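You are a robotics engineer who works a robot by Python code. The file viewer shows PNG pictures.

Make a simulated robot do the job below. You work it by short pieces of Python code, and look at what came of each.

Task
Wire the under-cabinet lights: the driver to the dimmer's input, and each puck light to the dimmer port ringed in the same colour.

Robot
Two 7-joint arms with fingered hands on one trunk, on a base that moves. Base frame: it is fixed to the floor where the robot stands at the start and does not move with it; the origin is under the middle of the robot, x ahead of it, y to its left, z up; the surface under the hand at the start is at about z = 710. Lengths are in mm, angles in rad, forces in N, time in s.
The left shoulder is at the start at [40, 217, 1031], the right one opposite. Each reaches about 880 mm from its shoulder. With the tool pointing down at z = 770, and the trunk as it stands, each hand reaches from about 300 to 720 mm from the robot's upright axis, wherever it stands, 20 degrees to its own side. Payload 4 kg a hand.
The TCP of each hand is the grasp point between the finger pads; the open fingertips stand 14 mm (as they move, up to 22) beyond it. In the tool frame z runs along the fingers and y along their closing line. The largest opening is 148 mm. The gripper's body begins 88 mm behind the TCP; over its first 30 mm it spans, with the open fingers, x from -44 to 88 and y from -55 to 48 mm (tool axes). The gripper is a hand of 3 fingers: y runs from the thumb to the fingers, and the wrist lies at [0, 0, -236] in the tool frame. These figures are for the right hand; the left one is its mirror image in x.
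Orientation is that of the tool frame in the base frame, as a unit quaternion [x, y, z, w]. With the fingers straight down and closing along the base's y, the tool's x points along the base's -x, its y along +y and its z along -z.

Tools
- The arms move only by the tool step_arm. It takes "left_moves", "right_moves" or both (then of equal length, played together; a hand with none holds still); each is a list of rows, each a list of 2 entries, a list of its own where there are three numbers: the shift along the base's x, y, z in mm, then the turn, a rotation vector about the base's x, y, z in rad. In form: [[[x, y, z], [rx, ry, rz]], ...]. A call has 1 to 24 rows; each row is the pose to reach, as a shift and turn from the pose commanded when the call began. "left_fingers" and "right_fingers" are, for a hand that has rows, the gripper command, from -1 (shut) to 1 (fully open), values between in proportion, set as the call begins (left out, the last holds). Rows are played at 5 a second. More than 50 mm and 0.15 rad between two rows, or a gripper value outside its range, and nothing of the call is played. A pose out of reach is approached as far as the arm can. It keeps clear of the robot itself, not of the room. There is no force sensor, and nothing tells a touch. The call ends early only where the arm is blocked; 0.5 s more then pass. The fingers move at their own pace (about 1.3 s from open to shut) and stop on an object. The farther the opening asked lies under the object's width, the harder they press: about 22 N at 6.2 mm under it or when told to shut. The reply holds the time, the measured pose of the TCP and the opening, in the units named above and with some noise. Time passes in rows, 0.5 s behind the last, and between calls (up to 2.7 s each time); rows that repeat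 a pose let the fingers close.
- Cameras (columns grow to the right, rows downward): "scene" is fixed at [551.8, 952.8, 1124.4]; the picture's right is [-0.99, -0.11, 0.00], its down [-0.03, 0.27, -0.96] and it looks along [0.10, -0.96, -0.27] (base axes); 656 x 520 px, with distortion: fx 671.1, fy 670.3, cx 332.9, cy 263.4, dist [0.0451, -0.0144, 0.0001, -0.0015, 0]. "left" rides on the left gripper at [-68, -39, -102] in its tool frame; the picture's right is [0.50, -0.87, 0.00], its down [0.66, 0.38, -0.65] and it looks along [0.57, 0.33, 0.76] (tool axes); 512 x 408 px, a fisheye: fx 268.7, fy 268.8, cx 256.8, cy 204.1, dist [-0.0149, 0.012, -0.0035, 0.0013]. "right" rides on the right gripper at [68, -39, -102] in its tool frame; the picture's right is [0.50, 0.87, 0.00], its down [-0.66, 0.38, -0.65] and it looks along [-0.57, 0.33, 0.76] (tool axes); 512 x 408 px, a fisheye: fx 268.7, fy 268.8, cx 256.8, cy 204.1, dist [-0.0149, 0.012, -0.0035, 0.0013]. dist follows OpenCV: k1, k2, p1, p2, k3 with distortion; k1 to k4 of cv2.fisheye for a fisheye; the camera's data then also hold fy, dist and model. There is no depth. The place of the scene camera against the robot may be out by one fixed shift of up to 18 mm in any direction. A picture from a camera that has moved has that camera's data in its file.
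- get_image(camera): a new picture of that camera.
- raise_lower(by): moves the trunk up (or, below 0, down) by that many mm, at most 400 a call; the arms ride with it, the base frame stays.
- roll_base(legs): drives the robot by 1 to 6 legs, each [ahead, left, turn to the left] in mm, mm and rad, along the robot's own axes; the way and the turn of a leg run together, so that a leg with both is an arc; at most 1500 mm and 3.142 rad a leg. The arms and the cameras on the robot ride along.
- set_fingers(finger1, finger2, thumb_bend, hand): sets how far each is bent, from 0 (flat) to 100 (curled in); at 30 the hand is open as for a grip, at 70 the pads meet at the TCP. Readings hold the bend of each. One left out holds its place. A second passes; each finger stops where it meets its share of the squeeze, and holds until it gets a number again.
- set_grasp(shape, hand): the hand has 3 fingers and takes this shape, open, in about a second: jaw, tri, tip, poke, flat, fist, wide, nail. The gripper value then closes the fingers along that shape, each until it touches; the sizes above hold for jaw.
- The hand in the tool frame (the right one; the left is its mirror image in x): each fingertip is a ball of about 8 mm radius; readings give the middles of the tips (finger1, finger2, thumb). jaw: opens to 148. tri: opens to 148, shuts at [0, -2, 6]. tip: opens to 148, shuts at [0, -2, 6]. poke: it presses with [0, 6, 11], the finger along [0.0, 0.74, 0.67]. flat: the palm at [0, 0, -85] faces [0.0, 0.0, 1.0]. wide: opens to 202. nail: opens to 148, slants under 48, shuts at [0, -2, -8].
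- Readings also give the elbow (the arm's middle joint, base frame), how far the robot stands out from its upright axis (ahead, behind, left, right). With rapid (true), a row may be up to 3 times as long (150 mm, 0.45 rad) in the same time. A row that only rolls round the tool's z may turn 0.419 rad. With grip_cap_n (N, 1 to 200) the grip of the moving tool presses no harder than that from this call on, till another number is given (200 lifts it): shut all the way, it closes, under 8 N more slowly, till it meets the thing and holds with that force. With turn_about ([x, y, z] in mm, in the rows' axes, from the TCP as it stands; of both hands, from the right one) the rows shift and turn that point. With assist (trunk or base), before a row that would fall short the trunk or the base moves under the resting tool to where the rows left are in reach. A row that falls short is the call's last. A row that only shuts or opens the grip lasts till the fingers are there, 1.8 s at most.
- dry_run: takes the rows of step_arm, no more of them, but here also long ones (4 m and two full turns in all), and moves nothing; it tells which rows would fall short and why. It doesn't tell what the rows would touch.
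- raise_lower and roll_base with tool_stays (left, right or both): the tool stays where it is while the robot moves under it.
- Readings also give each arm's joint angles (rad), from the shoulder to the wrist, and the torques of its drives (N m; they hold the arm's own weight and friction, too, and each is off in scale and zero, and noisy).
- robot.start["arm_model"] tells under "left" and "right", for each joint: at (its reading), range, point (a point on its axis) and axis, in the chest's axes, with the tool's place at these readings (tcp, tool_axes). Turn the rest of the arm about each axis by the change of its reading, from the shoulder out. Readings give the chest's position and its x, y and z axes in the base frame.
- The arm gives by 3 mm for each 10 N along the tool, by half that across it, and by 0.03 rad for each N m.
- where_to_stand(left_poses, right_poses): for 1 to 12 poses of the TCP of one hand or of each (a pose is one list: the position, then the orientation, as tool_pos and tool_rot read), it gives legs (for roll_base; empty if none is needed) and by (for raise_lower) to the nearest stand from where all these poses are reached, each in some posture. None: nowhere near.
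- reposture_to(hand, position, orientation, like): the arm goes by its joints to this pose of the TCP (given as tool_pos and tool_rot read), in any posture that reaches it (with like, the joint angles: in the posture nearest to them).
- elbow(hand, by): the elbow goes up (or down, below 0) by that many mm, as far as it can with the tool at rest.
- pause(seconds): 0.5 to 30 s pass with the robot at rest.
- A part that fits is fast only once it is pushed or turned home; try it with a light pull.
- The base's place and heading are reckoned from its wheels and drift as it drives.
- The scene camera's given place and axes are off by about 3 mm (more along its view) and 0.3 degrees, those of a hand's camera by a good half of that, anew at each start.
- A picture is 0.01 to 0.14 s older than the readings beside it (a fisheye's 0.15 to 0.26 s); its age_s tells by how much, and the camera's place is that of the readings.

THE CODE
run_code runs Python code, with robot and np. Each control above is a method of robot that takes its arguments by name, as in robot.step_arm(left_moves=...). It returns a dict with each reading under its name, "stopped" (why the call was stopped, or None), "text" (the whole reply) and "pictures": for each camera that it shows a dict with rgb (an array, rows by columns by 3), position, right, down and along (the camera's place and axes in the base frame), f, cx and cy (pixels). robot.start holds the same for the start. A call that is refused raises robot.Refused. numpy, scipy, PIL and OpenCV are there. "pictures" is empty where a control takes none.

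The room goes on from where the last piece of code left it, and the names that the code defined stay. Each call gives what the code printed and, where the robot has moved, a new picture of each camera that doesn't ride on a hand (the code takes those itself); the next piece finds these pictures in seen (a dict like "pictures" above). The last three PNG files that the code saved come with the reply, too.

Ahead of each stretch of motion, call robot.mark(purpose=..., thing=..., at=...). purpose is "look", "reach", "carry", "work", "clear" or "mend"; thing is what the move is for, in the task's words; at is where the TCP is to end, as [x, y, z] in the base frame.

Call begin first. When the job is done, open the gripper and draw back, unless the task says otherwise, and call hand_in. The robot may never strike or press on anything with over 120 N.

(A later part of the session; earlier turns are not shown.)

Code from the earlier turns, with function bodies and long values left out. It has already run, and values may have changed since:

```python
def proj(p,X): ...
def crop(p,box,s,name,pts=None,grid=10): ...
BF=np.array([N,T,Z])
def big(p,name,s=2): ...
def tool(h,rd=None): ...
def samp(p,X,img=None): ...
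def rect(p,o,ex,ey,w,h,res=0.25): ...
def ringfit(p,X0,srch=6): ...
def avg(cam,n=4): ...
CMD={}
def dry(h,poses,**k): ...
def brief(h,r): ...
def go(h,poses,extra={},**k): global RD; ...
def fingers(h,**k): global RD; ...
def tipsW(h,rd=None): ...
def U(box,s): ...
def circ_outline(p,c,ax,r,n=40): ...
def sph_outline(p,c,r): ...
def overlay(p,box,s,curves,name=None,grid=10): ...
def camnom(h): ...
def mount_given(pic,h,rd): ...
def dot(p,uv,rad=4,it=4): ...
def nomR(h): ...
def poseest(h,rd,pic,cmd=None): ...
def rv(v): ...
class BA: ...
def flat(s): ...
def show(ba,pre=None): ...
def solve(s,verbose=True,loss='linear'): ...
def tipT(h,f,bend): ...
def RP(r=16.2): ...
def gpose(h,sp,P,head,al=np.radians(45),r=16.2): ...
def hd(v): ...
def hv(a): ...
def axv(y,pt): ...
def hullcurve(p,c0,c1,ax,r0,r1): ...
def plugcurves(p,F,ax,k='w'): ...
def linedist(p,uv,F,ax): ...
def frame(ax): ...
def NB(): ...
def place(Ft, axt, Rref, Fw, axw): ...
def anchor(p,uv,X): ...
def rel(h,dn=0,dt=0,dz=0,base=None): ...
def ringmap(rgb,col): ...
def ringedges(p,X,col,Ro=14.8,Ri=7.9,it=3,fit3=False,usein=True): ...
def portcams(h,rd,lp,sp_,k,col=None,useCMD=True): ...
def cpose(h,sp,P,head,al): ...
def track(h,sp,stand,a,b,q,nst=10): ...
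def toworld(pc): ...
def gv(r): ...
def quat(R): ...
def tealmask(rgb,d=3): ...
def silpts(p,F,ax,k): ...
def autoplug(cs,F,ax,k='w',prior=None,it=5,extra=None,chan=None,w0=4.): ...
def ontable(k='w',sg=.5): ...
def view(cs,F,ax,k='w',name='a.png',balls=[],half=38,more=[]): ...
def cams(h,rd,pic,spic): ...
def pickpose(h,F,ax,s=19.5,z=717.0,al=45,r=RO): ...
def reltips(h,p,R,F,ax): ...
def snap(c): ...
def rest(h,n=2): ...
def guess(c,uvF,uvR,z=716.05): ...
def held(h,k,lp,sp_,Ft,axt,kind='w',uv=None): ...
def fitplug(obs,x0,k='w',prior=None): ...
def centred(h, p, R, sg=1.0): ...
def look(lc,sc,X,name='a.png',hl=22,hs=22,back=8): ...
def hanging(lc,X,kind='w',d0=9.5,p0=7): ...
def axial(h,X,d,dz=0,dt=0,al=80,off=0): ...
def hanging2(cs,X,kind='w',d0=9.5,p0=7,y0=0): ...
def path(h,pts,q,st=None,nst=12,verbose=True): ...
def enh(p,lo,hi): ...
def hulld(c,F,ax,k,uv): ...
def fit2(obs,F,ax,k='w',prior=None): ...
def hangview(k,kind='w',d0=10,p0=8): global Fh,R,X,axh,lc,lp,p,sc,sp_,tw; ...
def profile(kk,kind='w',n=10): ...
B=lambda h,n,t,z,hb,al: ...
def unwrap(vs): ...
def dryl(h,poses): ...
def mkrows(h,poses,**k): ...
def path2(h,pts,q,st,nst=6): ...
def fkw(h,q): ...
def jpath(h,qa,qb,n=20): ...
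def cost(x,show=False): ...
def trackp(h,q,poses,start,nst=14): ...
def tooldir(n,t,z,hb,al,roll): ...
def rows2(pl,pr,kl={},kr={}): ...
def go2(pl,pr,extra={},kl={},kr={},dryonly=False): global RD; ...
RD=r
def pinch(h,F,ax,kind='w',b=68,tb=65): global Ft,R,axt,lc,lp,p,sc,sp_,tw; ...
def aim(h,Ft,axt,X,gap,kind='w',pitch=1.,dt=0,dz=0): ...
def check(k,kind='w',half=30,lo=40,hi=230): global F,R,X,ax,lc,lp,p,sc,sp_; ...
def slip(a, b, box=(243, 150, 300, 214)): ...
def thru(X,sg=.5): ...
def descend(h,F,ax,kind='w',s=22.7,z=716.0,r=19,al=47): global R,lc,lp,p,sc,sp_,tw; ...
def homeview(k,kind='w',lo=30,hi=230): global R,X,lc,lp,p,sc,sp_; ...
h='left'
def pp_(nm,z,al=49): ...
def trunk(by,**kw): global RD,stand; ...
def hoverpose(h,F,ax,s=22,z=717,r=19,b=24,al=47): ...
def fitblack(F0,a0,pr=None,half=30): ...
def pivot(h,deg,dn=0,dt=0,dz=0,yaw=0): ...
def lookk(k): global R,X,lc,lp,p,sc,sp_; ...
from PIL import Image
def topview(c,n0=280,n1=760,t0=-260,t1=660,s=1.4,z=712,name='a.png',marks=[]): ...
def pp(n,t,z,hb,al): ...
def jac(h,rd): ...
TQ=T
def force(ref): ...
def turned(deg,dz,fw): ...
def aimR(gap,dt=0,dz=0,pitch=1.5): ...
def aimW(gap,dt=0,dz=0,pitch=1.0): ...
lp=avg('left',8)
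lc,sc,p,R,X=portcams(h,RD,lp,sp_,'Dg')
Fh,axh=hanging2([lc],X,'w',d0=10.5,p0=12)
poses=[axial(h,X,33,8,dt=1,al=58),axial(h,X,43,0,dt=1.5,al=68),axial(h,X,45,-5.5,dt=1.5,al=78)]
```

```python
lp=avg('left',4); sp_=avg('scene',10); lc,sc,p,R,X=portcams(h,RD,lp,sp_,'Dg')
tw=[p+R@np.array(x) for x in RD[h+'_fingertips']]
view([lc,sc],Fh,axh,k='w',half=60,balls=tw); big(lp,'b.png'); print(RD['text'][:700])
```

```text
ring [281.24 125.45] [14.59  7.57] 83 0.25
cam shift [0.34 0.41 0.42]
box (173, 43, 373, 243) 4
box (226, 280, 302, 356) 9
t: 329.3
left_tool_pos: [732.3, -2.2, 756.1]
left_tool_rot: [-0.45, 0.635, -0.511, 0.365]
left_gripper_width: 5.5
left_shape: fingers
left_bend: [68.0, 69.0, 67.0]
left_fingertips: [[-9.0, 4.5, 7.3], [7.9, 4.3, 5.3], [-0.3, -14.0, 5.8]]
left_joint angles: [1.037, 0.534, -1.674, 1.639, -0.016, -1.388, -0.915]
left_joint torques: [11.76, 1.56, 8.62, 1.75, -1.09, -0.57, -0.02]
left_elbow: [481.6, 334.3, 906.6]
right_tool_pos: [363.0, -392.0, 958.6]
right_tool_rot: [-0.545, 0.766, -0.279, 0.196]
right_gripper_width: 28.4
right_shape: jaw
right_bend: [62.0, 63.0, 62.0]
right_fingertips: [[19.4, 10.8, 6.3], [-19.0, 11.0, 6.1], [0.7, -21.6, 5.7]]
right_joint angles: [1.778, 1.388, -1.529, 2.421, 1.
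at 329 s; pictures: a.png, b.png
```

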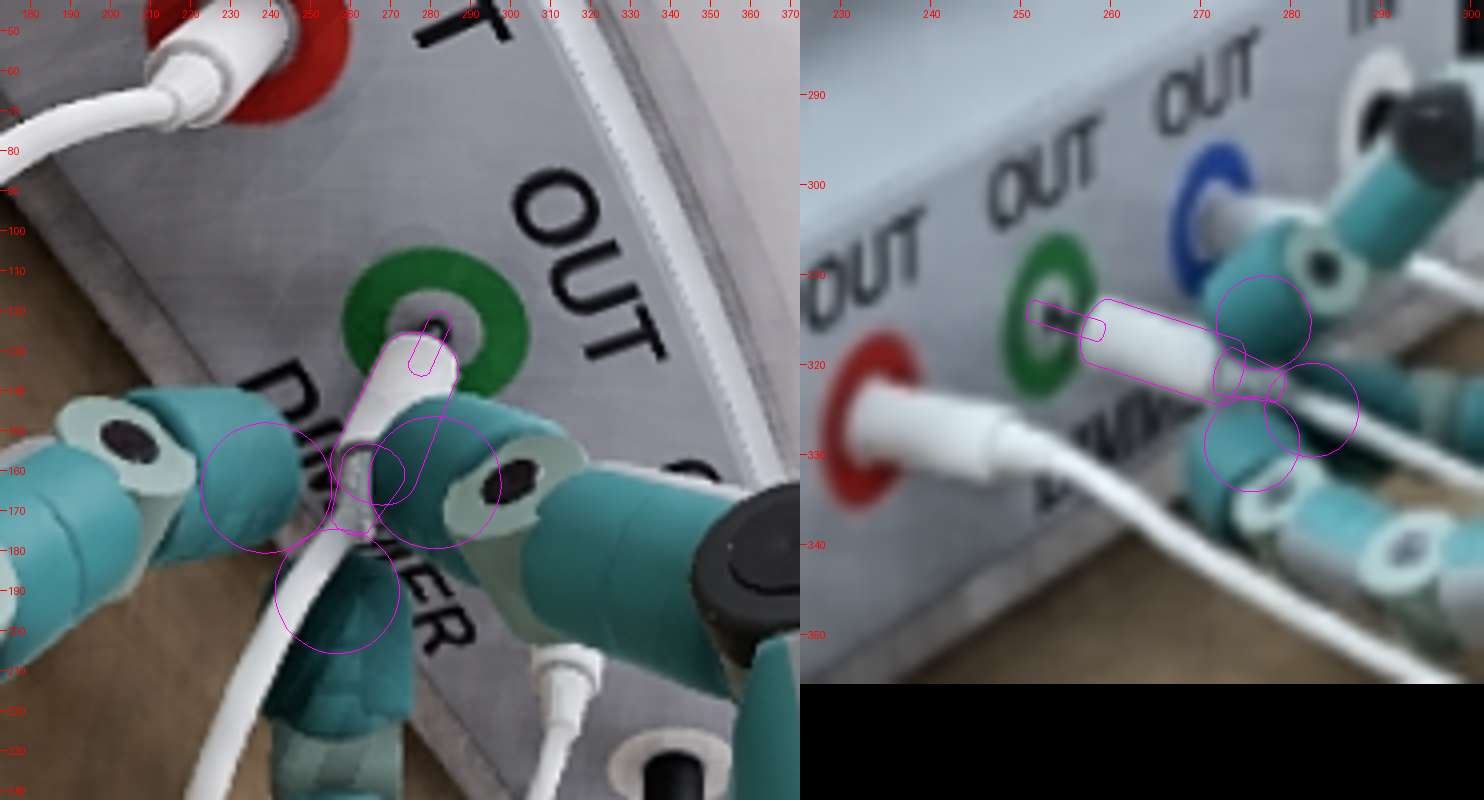

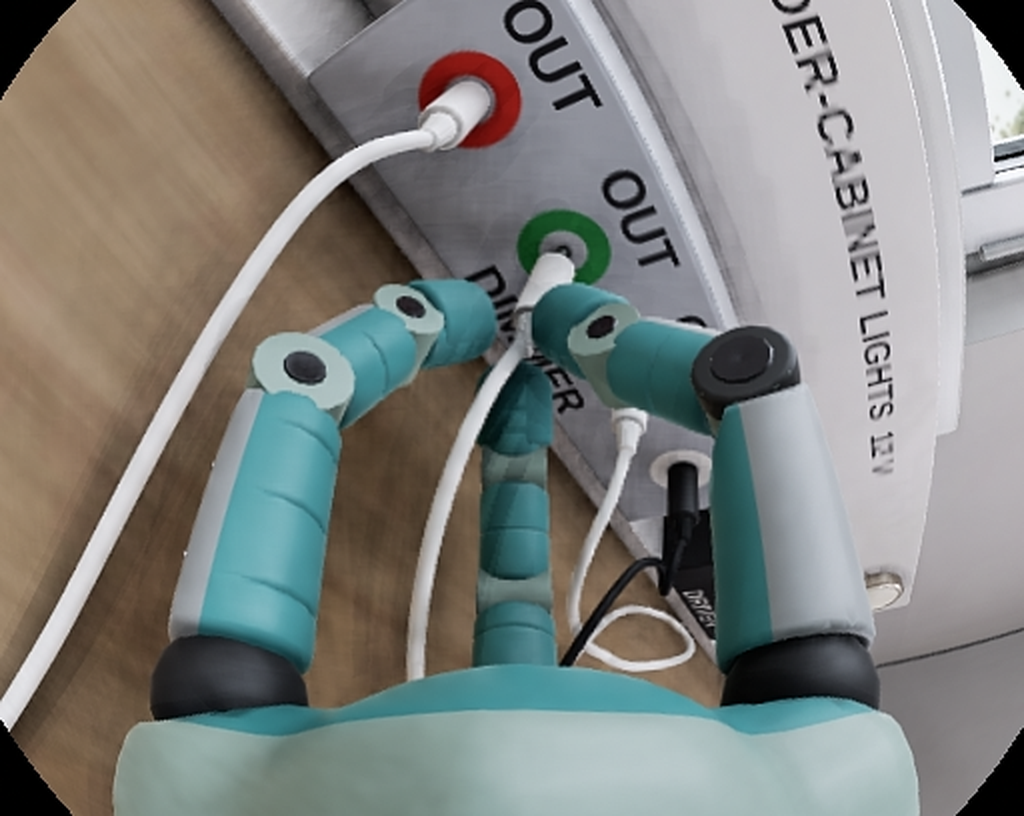

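```python
hangview('Dg')
big(lp,'b.png') if False else None
```

```text
ring [281.23 125.44] [14.59  7.57] 82 0.26
cam shift [0.34 0.41 0.43]
F [734.2  240.41 760.85] yawB -2.4 pitch 6.0 sd [0.47 0.4  0.19] [0.72 0.89] n [18, 16] rms 0.56
pin out 10.22620721163941
tips rel [[-37.0, 8.2, -7.4], [-38.1, -8.8, -6.7], [-32.3, -0.5, 10.6]]
relief end [-45.94   1.79  -4.85] tips [[-45.8, 10.0, -12.3], [-47.6, -6.9, -11.8], [-43.3, 1.2, 6.0]]
box (203, 73, 343, 213) 5
box (238, 292, 290, 344) 13
at 329 s; pictures: a.png
```

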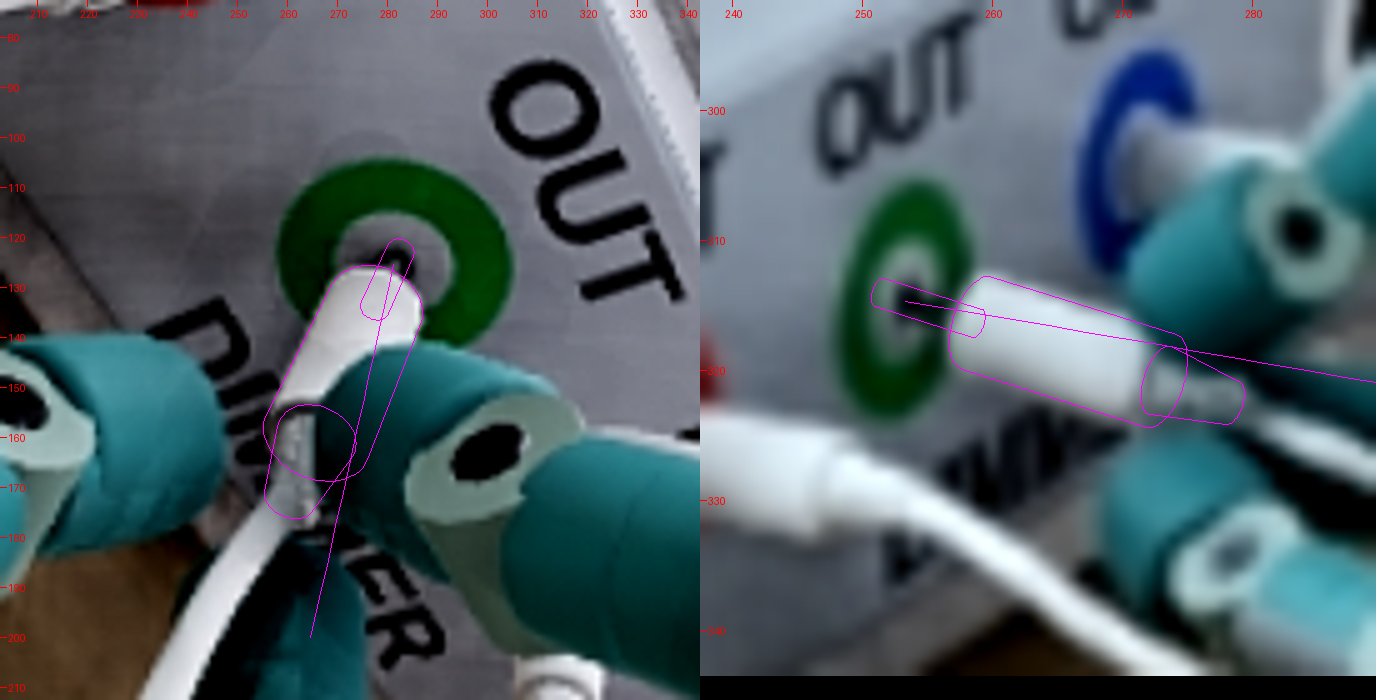

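```python
robot.mark(purpose='reach',thing="green puck light's plug at the dimmer",at=[float(x) for x in CMD[h][0]])
fingers(h,finger1=70,finger2=70,thumb_bend=67.6)
hangview('Dg')
big(lp,'b.png')
```

```text
[69.0, 70.0, 68.0] [[-8.3, 4.9, 4.7], [7.2, 3.8, 6.5], [0.4, -12.9, 7.2]] None
ring [281.17 125.51] [14.62  7.55] 78 0.24
cam shift [0.4  0.55 0.41]
F [734.19 240.54 760.89] yawB -2.5 pitch 6.1 sd [0.59 0.49 0.23] [1.46 1.62] n [14, 12] rms 0.68
pin out 10.236109624886245
tips rel [[-39.6, 7.2, -6.9], [-36.8, -8.2, -6.5], [-31.3, -1.3, 9.2]]
relief end [-45.93   2.01  -4.88] tips [[-48.5, 9.3, -12.1], [-46.4, -6.2, -11.5], [-42.3, 0.6, 4.7]]
box (203, 73, 343, 213) 5
box (238, 292, 290, 344) 13
at 331 s; pictures: scene, a.png, b.png
```

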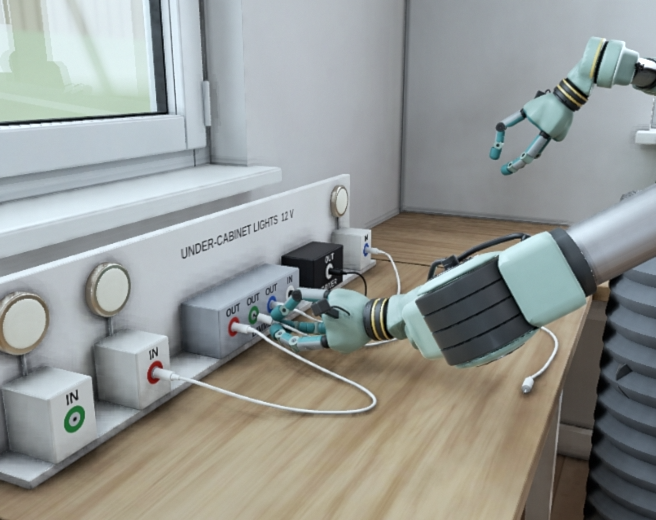

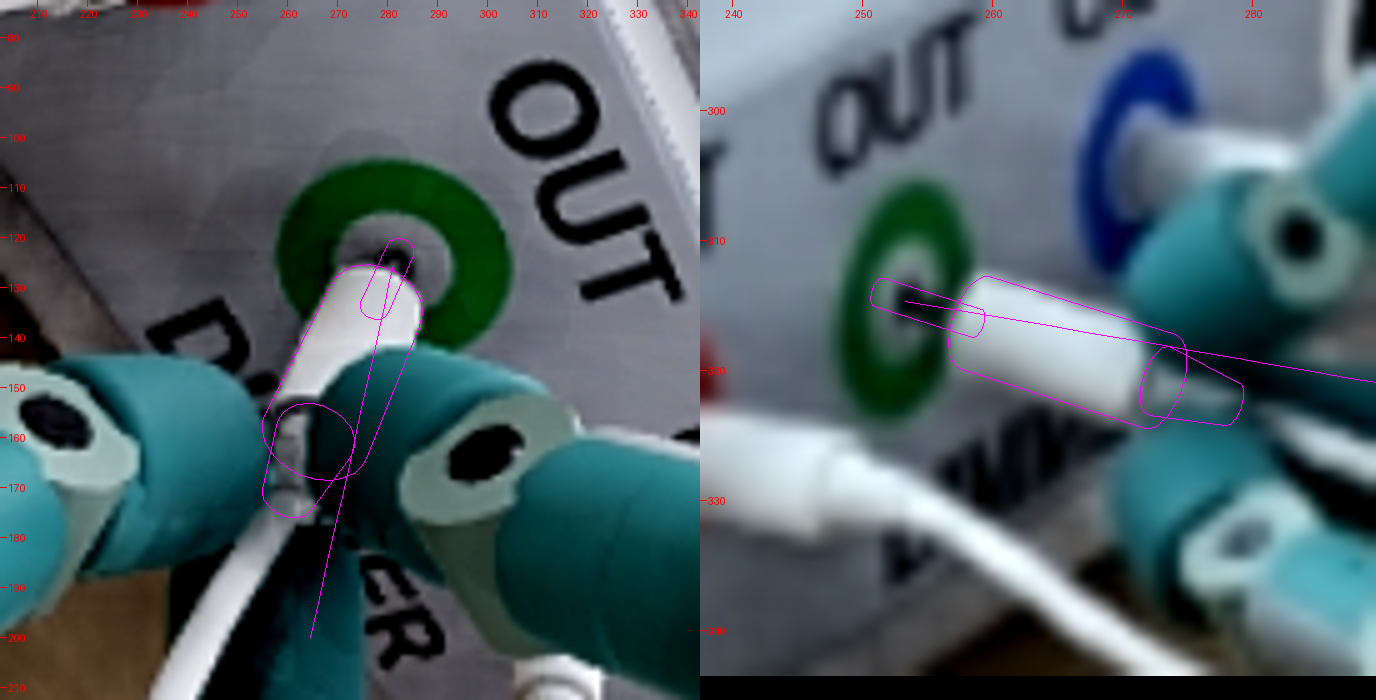

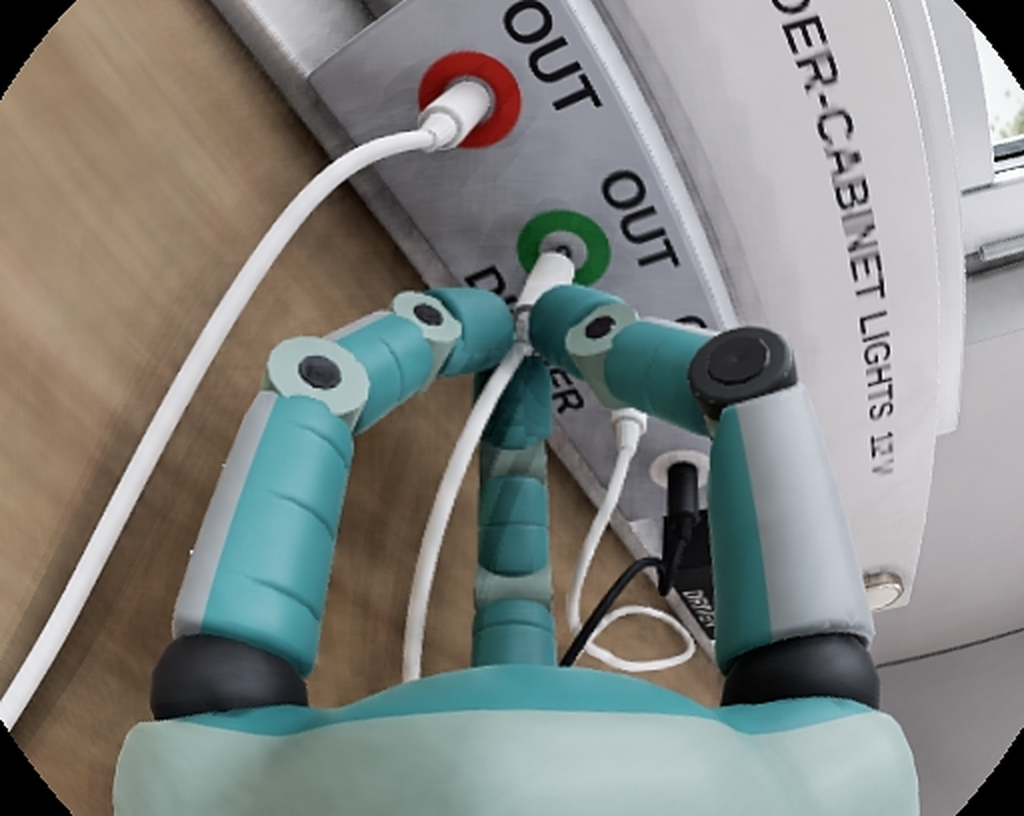

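```python
TQ['free']=RD[h+'_joint torques']
X0=X.copy()
p1=axial(h,X,39,-3.6,dt=0.3,al=81); p2=axial(h,X,32,-3,dt=0.0,al=81)
robot.mark(purpose='work',thing="push the green puck light's plug into the dimmer port",at=[float(x) for x in p2[0]])
go(h,[p1,p2],vmax=[8,4])
print(force(TQ['free']))
hangview('Dg',d0=5,p0=2)
```

```text
left stopped None pos [742.5  -7.2 759.2] err(n,t,z) [-3.4  -1.05 -0.67] roterr [ 1.47  1.54 -2.17] q [1.033, 0.513, -1.676, 1.576, -0.091, -1.36, -0.878] bend [70.0, 69.0, 68.0]
[ 8.1 -1.9 -1.4]
ring [269.07 136.88] [14.57  7.51] 70 0.23
cam shift [ 0.25  0.63 -0.13]
F [738.7  240.11 761.94] yawB -0.4 pitch 1.0 sd [0.63 0.51 0.26] [3.04 2.46] n [9, 10] rms 0.42
pin out 5.665653026528375
tips rel [[-29.6, 6.0, -8.6], [-28.8, -8.5, -8.7], [-25.0, -1.0, 9.4]]
relief end [-41.66   0.27  -0.59] tips [[-35.1, 6.2, -9.1], [-34.3, -8.3, -9.2], [-30.8, -0.8, 9.0]]
box (193, 79, 337, 223) 5
box (235, 290, 287, 342) 13
at 332 s; pictures: scene, a.png
```

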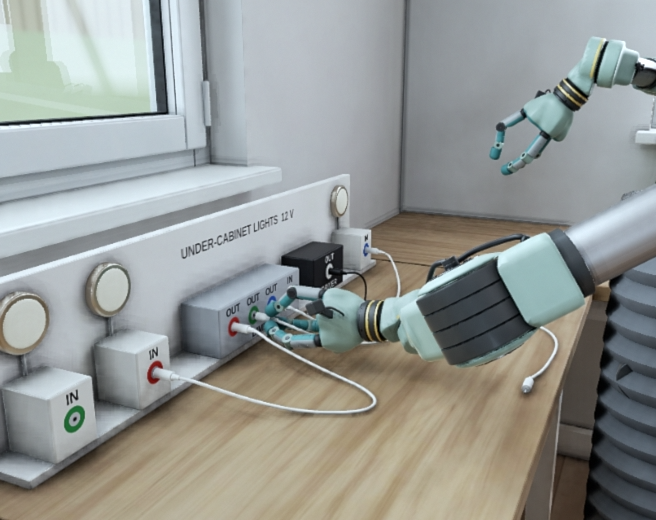

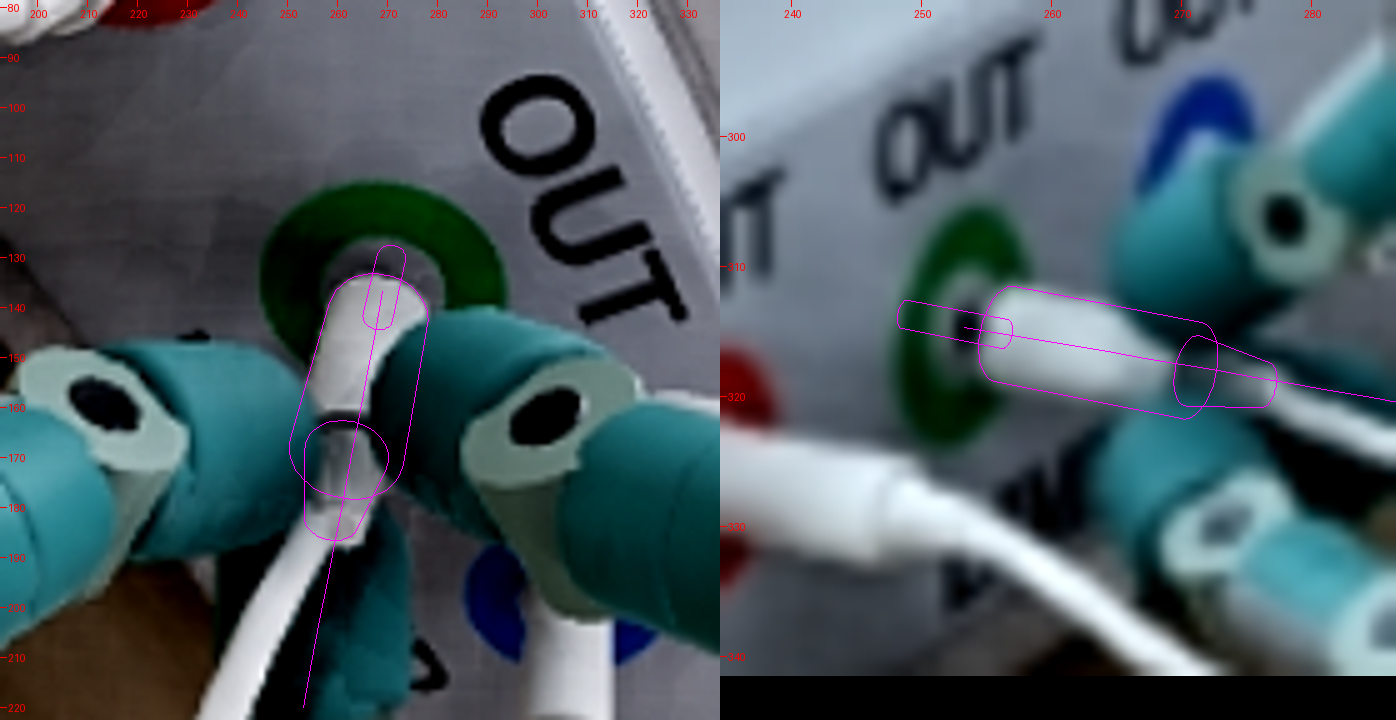

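```python
p3=axial(h,X,24.5,-2.4,dt=0.2,al=81)
robot.mark(purpose='work',thing="push the green puck light's plug into the dimmer port",at=[float(x) for x in p3[0]])
go(h,[p3],vmax=4)
print(force(TQ['free']))
homeview('Dg')
```

```text
left stopped None pos [751.5  -9.1 759.6] err(n,t,z) [-1.78 -0.08 -0.87] roterr [ 1.96 -0.4  -0.23] q [1.044, 0.503, -1.676, 1.543, -0.096, -1.332, -0.878] bend [69.0, 68.0, 67.0]
[10.7 -3.2 -2.7]
ring [266.87 145.95] [14.65  7.57] 54 0.13
cam shift [-0.    0.2  -0.25]
[[-26.3, 8.1, -7.4], [-26.8, -9.7, -8.2], [-22.7, 0.4, 12.3]]
box (212, 103, 316, 207) 7
box (239, 296, 277, 334) 18
Dg [(-4, 43), (-3, 35), (-2, 41), (-1, 54), (0, 65), (1, 65), (2, 53), (3, 65), (4, 117), (5, 159), (22, 156), (23, 152), (24, 149), (25, 149), (26, 150), (27, 155), (28, 159), (29, 159), (30, 155), (31, 151), (32, 150)]
at 334 s; pictures: scene, a.png
```

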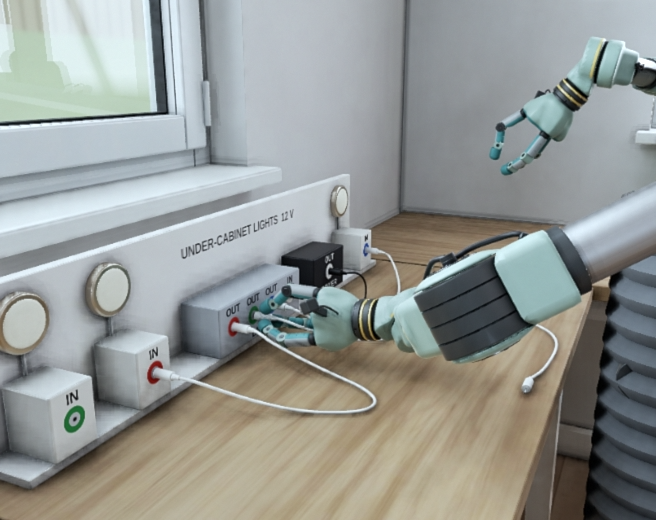

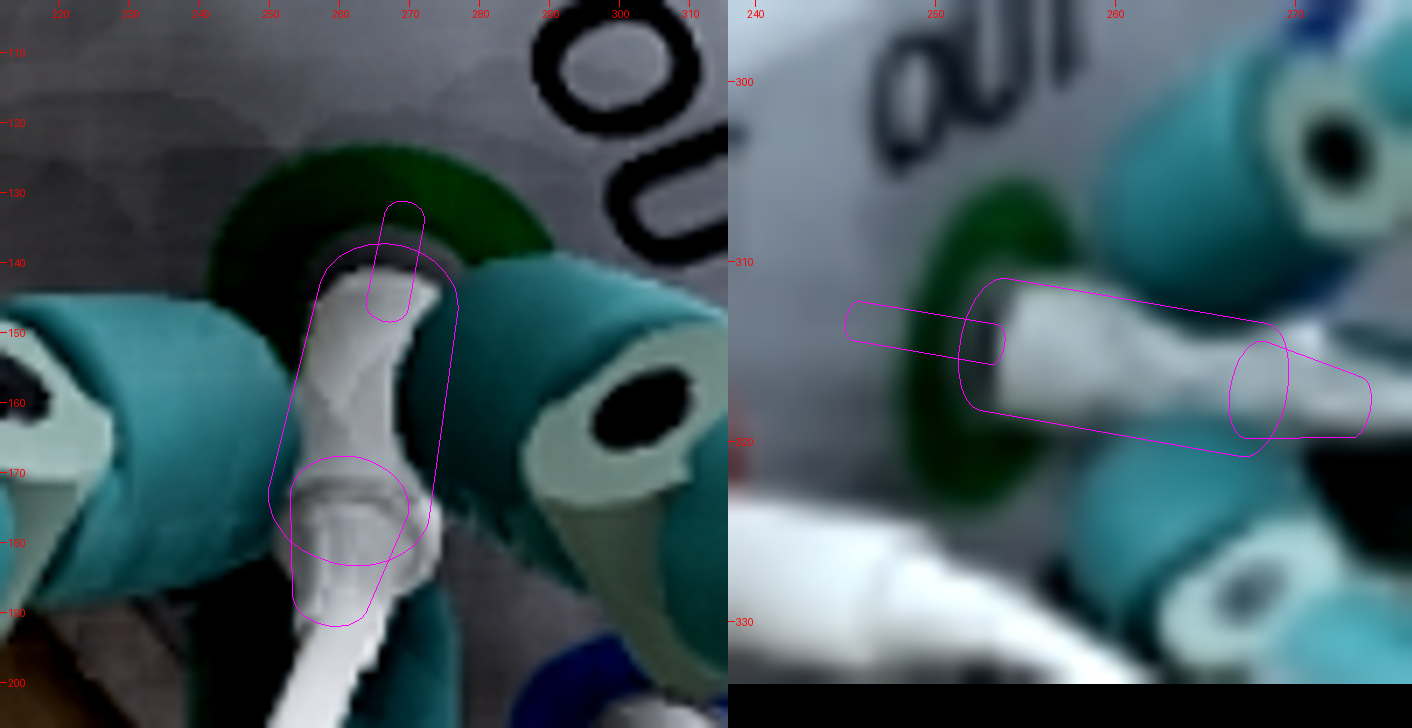

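```python
p4=axial(h,X,25.5,-1.8,dt=0.4,al=82.5)
robot.mark(purpose='work',thing="push the green puck light's plug into the dimmer port",at=[float(x) for x in axial(h,X,19.5,-1.8,dt=0.4,al=82.5)[0]])
go(h,[p4],extra={'grip_cap_n':200},vmax=4)
fingers(h,finger1=72.5,finger2=72.5,thumb_bend=70.3)
print(force(TQ['free']))
homeview('Dg')
```

```text
left stopped None pos [751.3  -8.9 760.5] err(n,t,z) [-1.01 -0.16 -0.41] roterr [ 0.47  4.21 -0.93] q [1.044, 0.497, -1.695, 1.531, -0.122, -1.342, -0.846] bend [69.0, 69.0, 68.0]
[68.0, 69.0, 70.0] [[-8.7, 7.1, 7.0], [7.9, 8.2, 6.0], [0.0, -11.5, 8.1]] None
[ 7.4 -3.  -4.9]
ring [261.3  149.03] [14.64  7.59] 46 0.06
cam shift [0.75 0.44 1.29]
[[-24.8, 9.1, -6.9], [-25.9, -7.5, -7.9], [-21.3, 0.4, 11.4]]
box (207, 106, 311, 210) 7
box (239, 296, 277, 334) 18
Dg [(-4, 40), (-3, 36), (-2, 44), (-1, 56), (0, 65), (1, 65), (2, 57), (3, 75), (4, 134), (5, 178), (22, 116), (23, 112), (24, 109), (25, 107), (26, 108), (27, 113), (28, 117), (29, 114), (30, 114), (31, 121), (32, 130)]
at 336 s; pictures: scene, a.png
```

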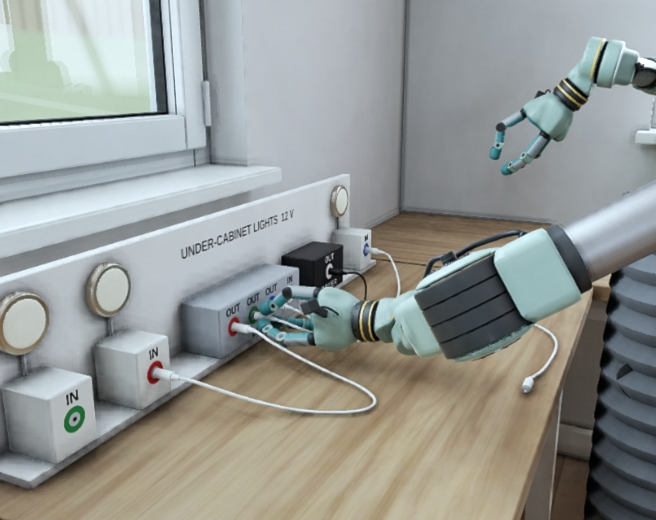

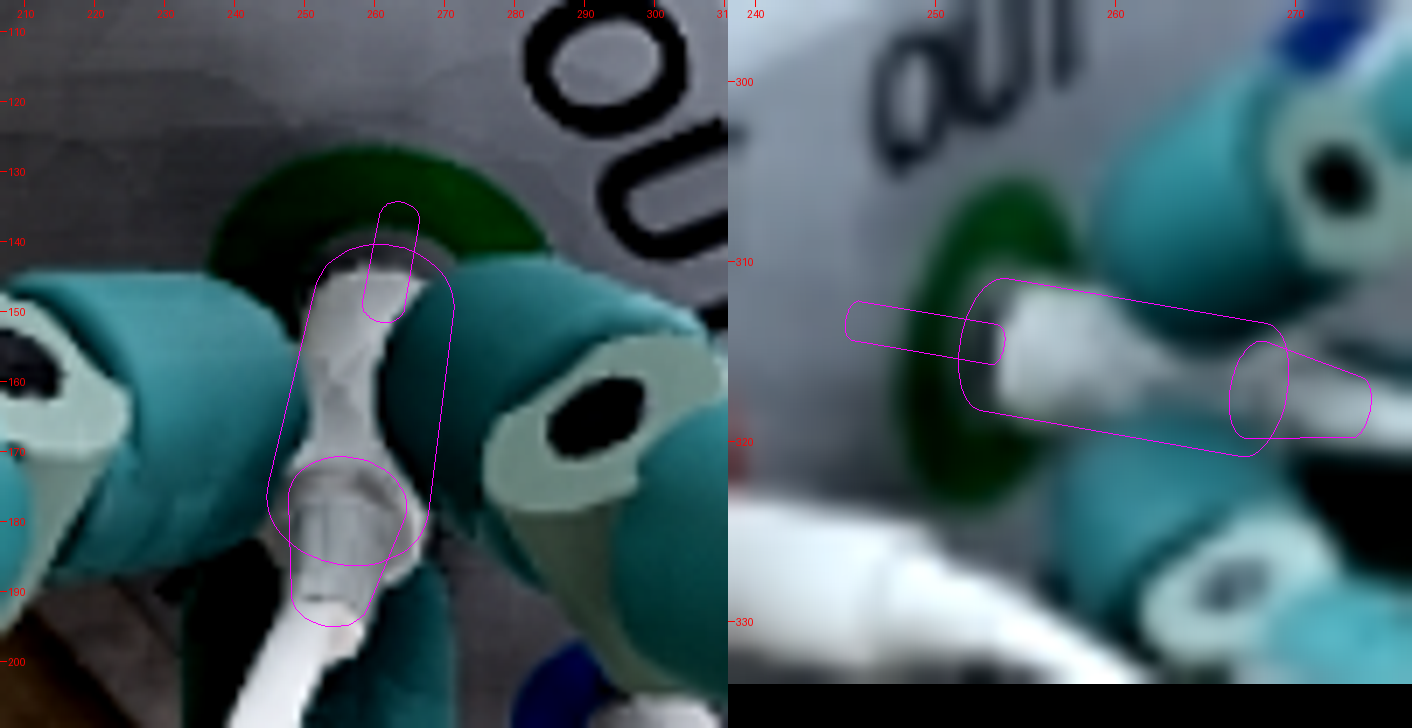

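```python
p5=axial(h,X,20.0,-1.3,dt=0.6,al=82.5)
go(h,[p5],vmax=3)
print(force(TQ['free']))
homeview('Dg')
```

```text
left stopped None pos [753.1 -10.3 762.9] err(n,t,z) [-4.35 -1.1   1.49] roterr [ 1.14  0.27 -0.97] q [1.045, 0.492, -1.695, 1.517, -0.127, -1.333, -0.845] bend [68.0, 69.0, 70.0]
[17.9 -3.7 -6.7]
ring [262.24 148.47] [14.34  7.26] 38 0.08
cam shift [-0.23 -0.28 -0.21]
[[-23.3, 8.2, -8.2], [-24.7, -7.2, -10.0], [-22.4, -0.2, 8.8]]
box (207, 105, 313, 211) 7
box (239, 296, 277, 334) 18
Dg [(-4, 41), (-3, 37), (-2, 43), (-1, 54), (0, 65), (1, 66), (2, 54), (3, 66), (4, 122), (5, 171), (22, 113), (23, 104), (24, 105), (25, 113), (26, 124), (27, 135), (28, 142), (29, 145), (30, 147), (31, 151), (32, 158)]
at 337 s; pictures: scene, a.png
```

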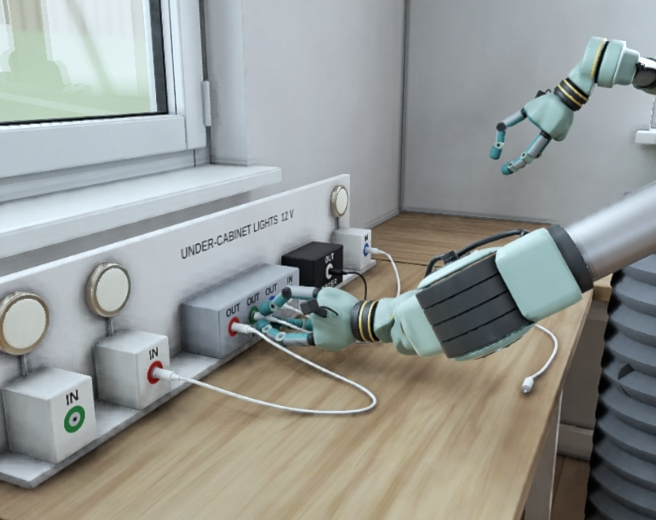

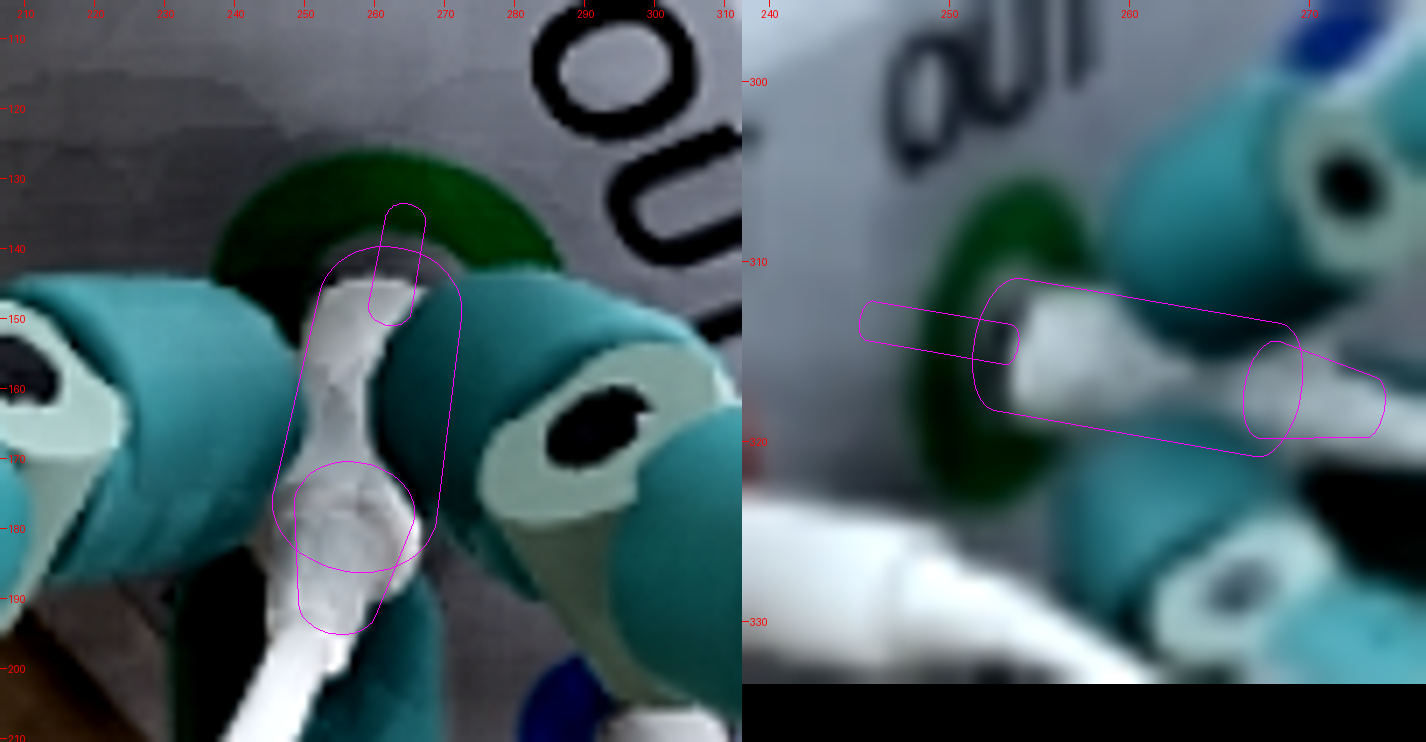

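```python
a=proj(lc,X-NB()*20).round().astype(int); b=proj(sc,X-NB()*20).round().astype(int)
i1=crop(enh(lc,60,230),(a[0]-36,a[1]-36,a[0]+36,a[1]+36),10,None,grid=5); i2=crop(enh(sc,60,240),(b[0]-20,b[1]-20,b[0]+20,b[1]+20),18,None,grid=5)
W=Image.new('RGB',(1440,720)); W.paste(i1,(0,0)); W.paste(i2,(720,0)); W.save('b.png'); print(a-36,b-20)
view([enh(lc,60,230),enh(sc,60,240)],X-NB()*3.6,NB(),k='w',half=30,name='a.png')
```

```text
[222 134] [244 297]
box (205, 108, 313, 216) 6
box (241, 296, 279, 334) 18
at 337 s; pictures: b.png, a.png
```

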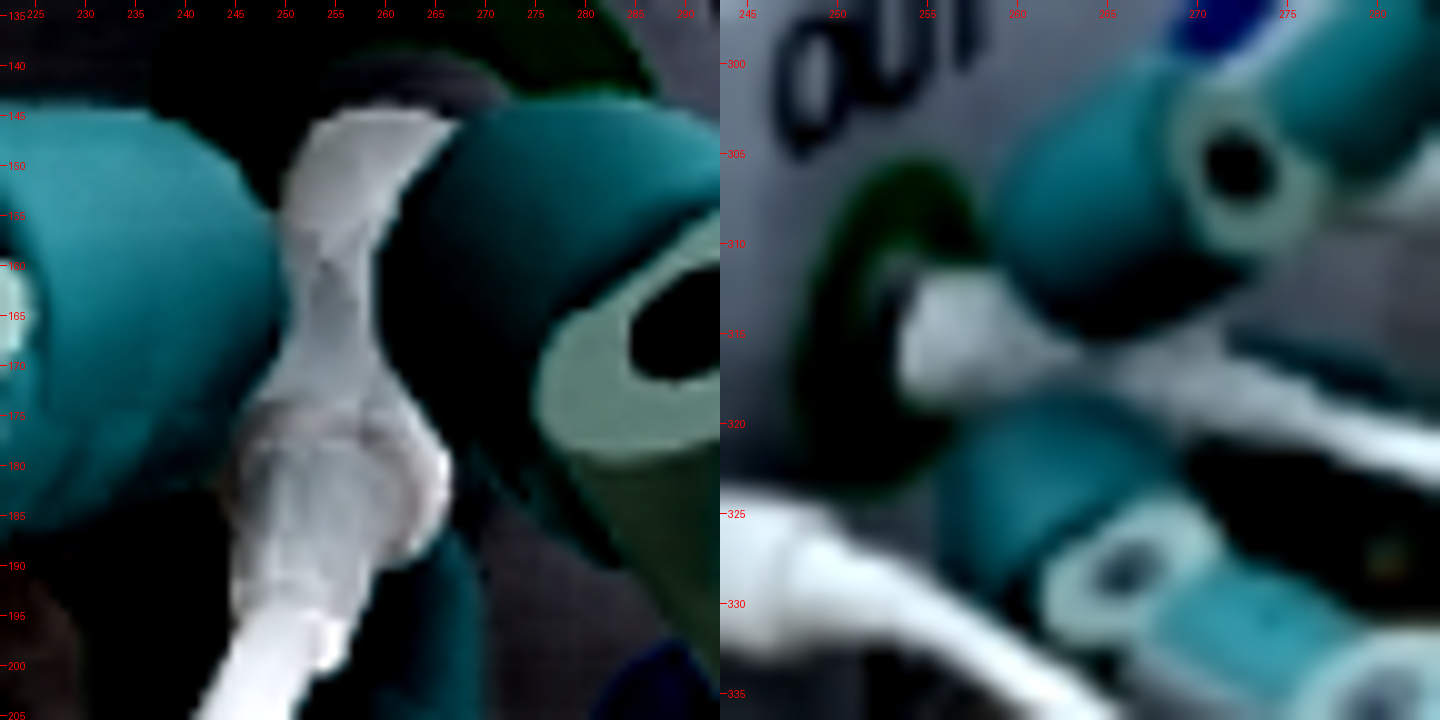

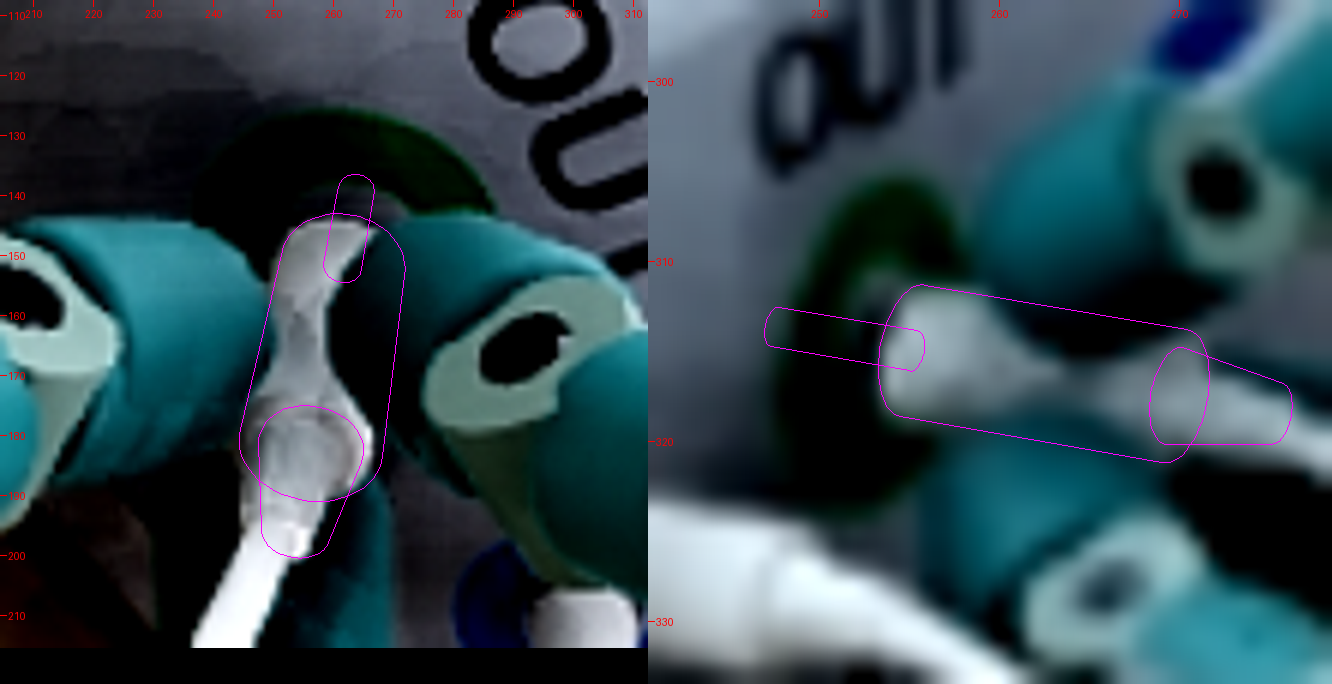

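```python
p5=axial(h,X,20.0,0.7,dt=0.3,al=82.5)
go(h,[p5],vmax=1.2)
print(force(TQ['free']))
homeview('Dg',lo=50)
```

```text
left stopped None pos [752.9 -10.1 762.6] err(n,t,z) [-4.6  -0.67 -0.81] roterr [ 4.61  2.89 -3.17] q [1.047, 0.494, -1.693, 1.524, -0.122, -1.335, -0.85] bend [67.0, 68.0, 70.0]
[10.8 -2.4 -1.6]
ring [260.85 148.63] [14.35  7.24] 38 0.08
cam shift [-0.28 -0.23 -0.39]
[[-23.4, 8.0, -7.3], [-24.8, -7.4, -9.1], [-22.5, -0.4, 9.7]]
box (205, 105, 311, 211) 7
box (239, 296, 277, 334) 18
Dg [(-4, 40), (-3, 36), (-2, 42), (-1, 55), (0, 67), (1, 67), (2, 52), (3, 60), (4, 111), (5, 159), (22, 100), (23, 98), (24, 97), (25, 97), (26, 98), (27, 102), (28, 109), (29, 119), (30, 129), (31, 139), (32, 146)]
at 338 s; pictures: scene, a.png
```

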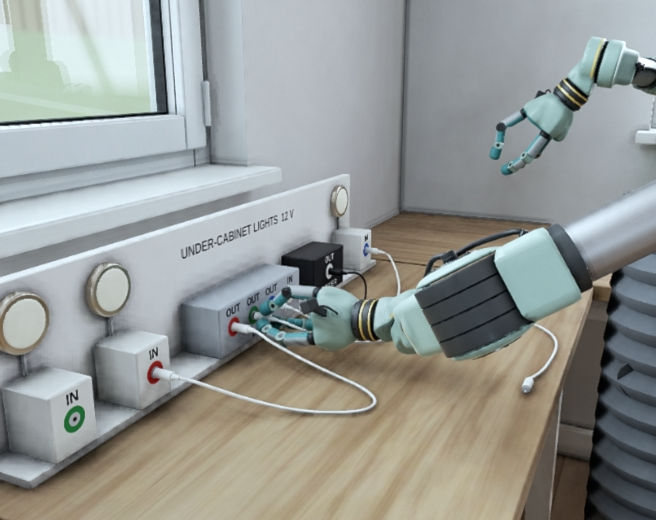

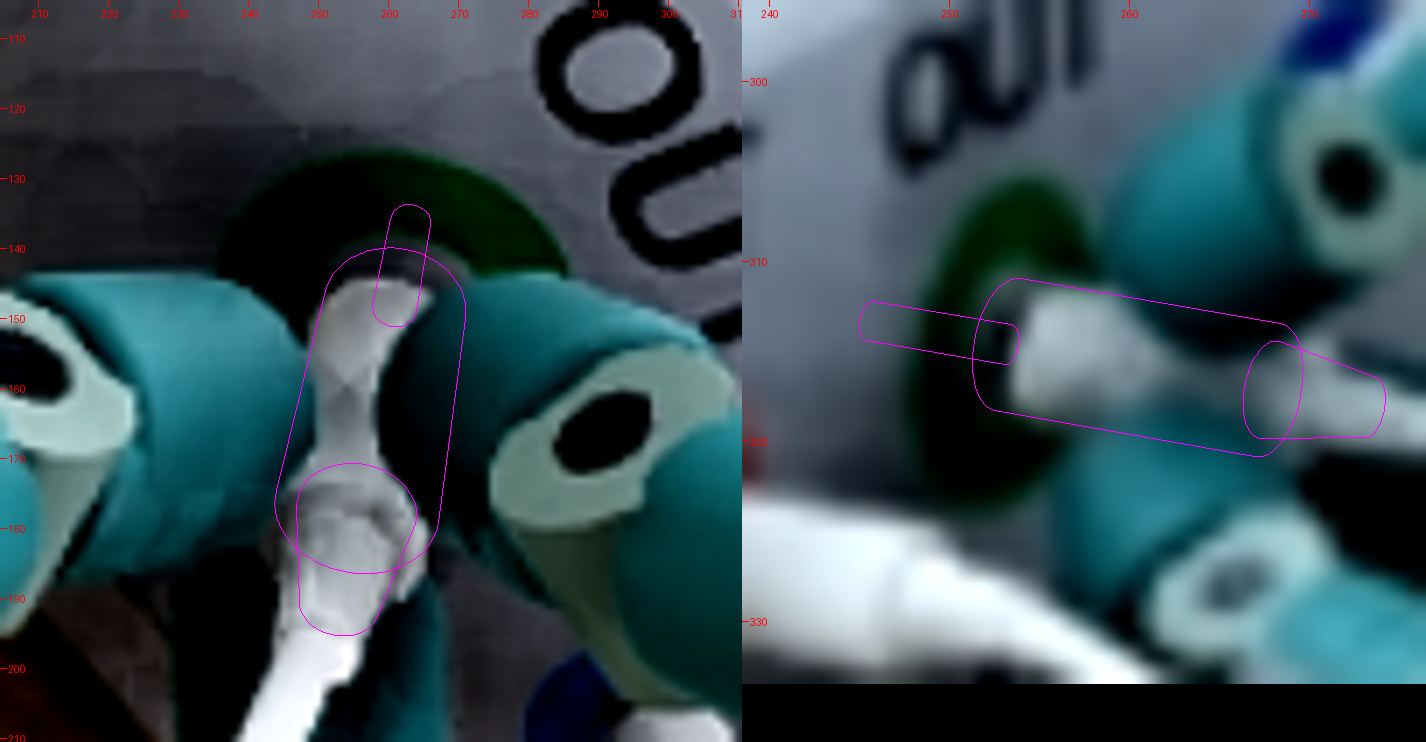

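```python
p5=axial(h,X,16.5,1.2,dt=0.3,al=82.5)
go(h,[p5],vmax=2)
print(force(TQ['free']))
homeview('Dg',lo=50)
```

```text
left stopped None pos [755.9 -11.3 763.7] err(n,t,z) [-4.87 -0.82 -0.21] roterr [ 3.93  6.83 -3.13] q [1.051, 0.49, -1.693, 1.511, -0.122, -1.325, -0.852] bend [67.0, 69.0, 70.0]
[17.8 -3.3 -4.9]
ring [259.57 152.37] [14.73  7.63] 32 0.13
cam shift [-0.05  0.17 -0.33]
[[-19.4, 10.1, -6.0], [-21.0, -6.6, -10.3], [-19.2, -0.2, 10.2]]
box (204, 109, 310, 215) 7
box (239, 296, 277, 334) 18
Dg [(-4, 34), (-3, 28), (-2, 32), (-1, 45), (0, 64), (1, 89), (2, 116), (3, 136), (4, 145), (5, 147), (22, 139), (23, 140), (24, 141), (25, 142), (26, 140), (27, 134), (28, 136), (29, 153), (30, 166), (31, 163), (32, 157)]
at 339 s; pictures: scene, a.png
```

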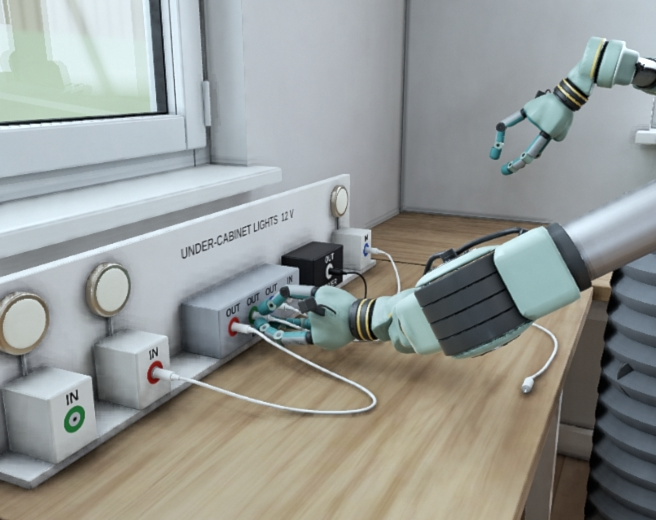

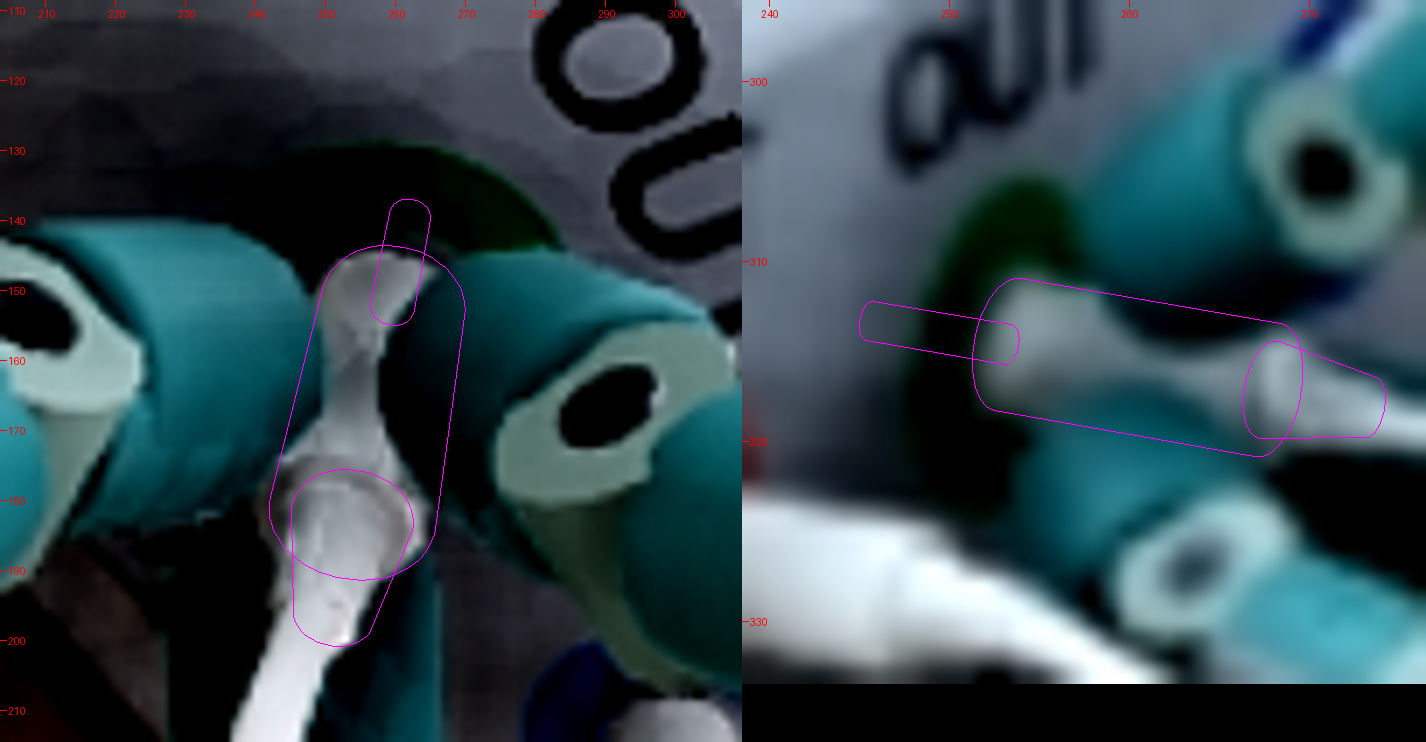

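```python
sp_=avg('scene',6)
crop(sp_,(500,350,570,410),12,'a.png',grid=5)
big(sp_,'b.png')
```

```text
at 339 s; pictures: a.png, b.png
```

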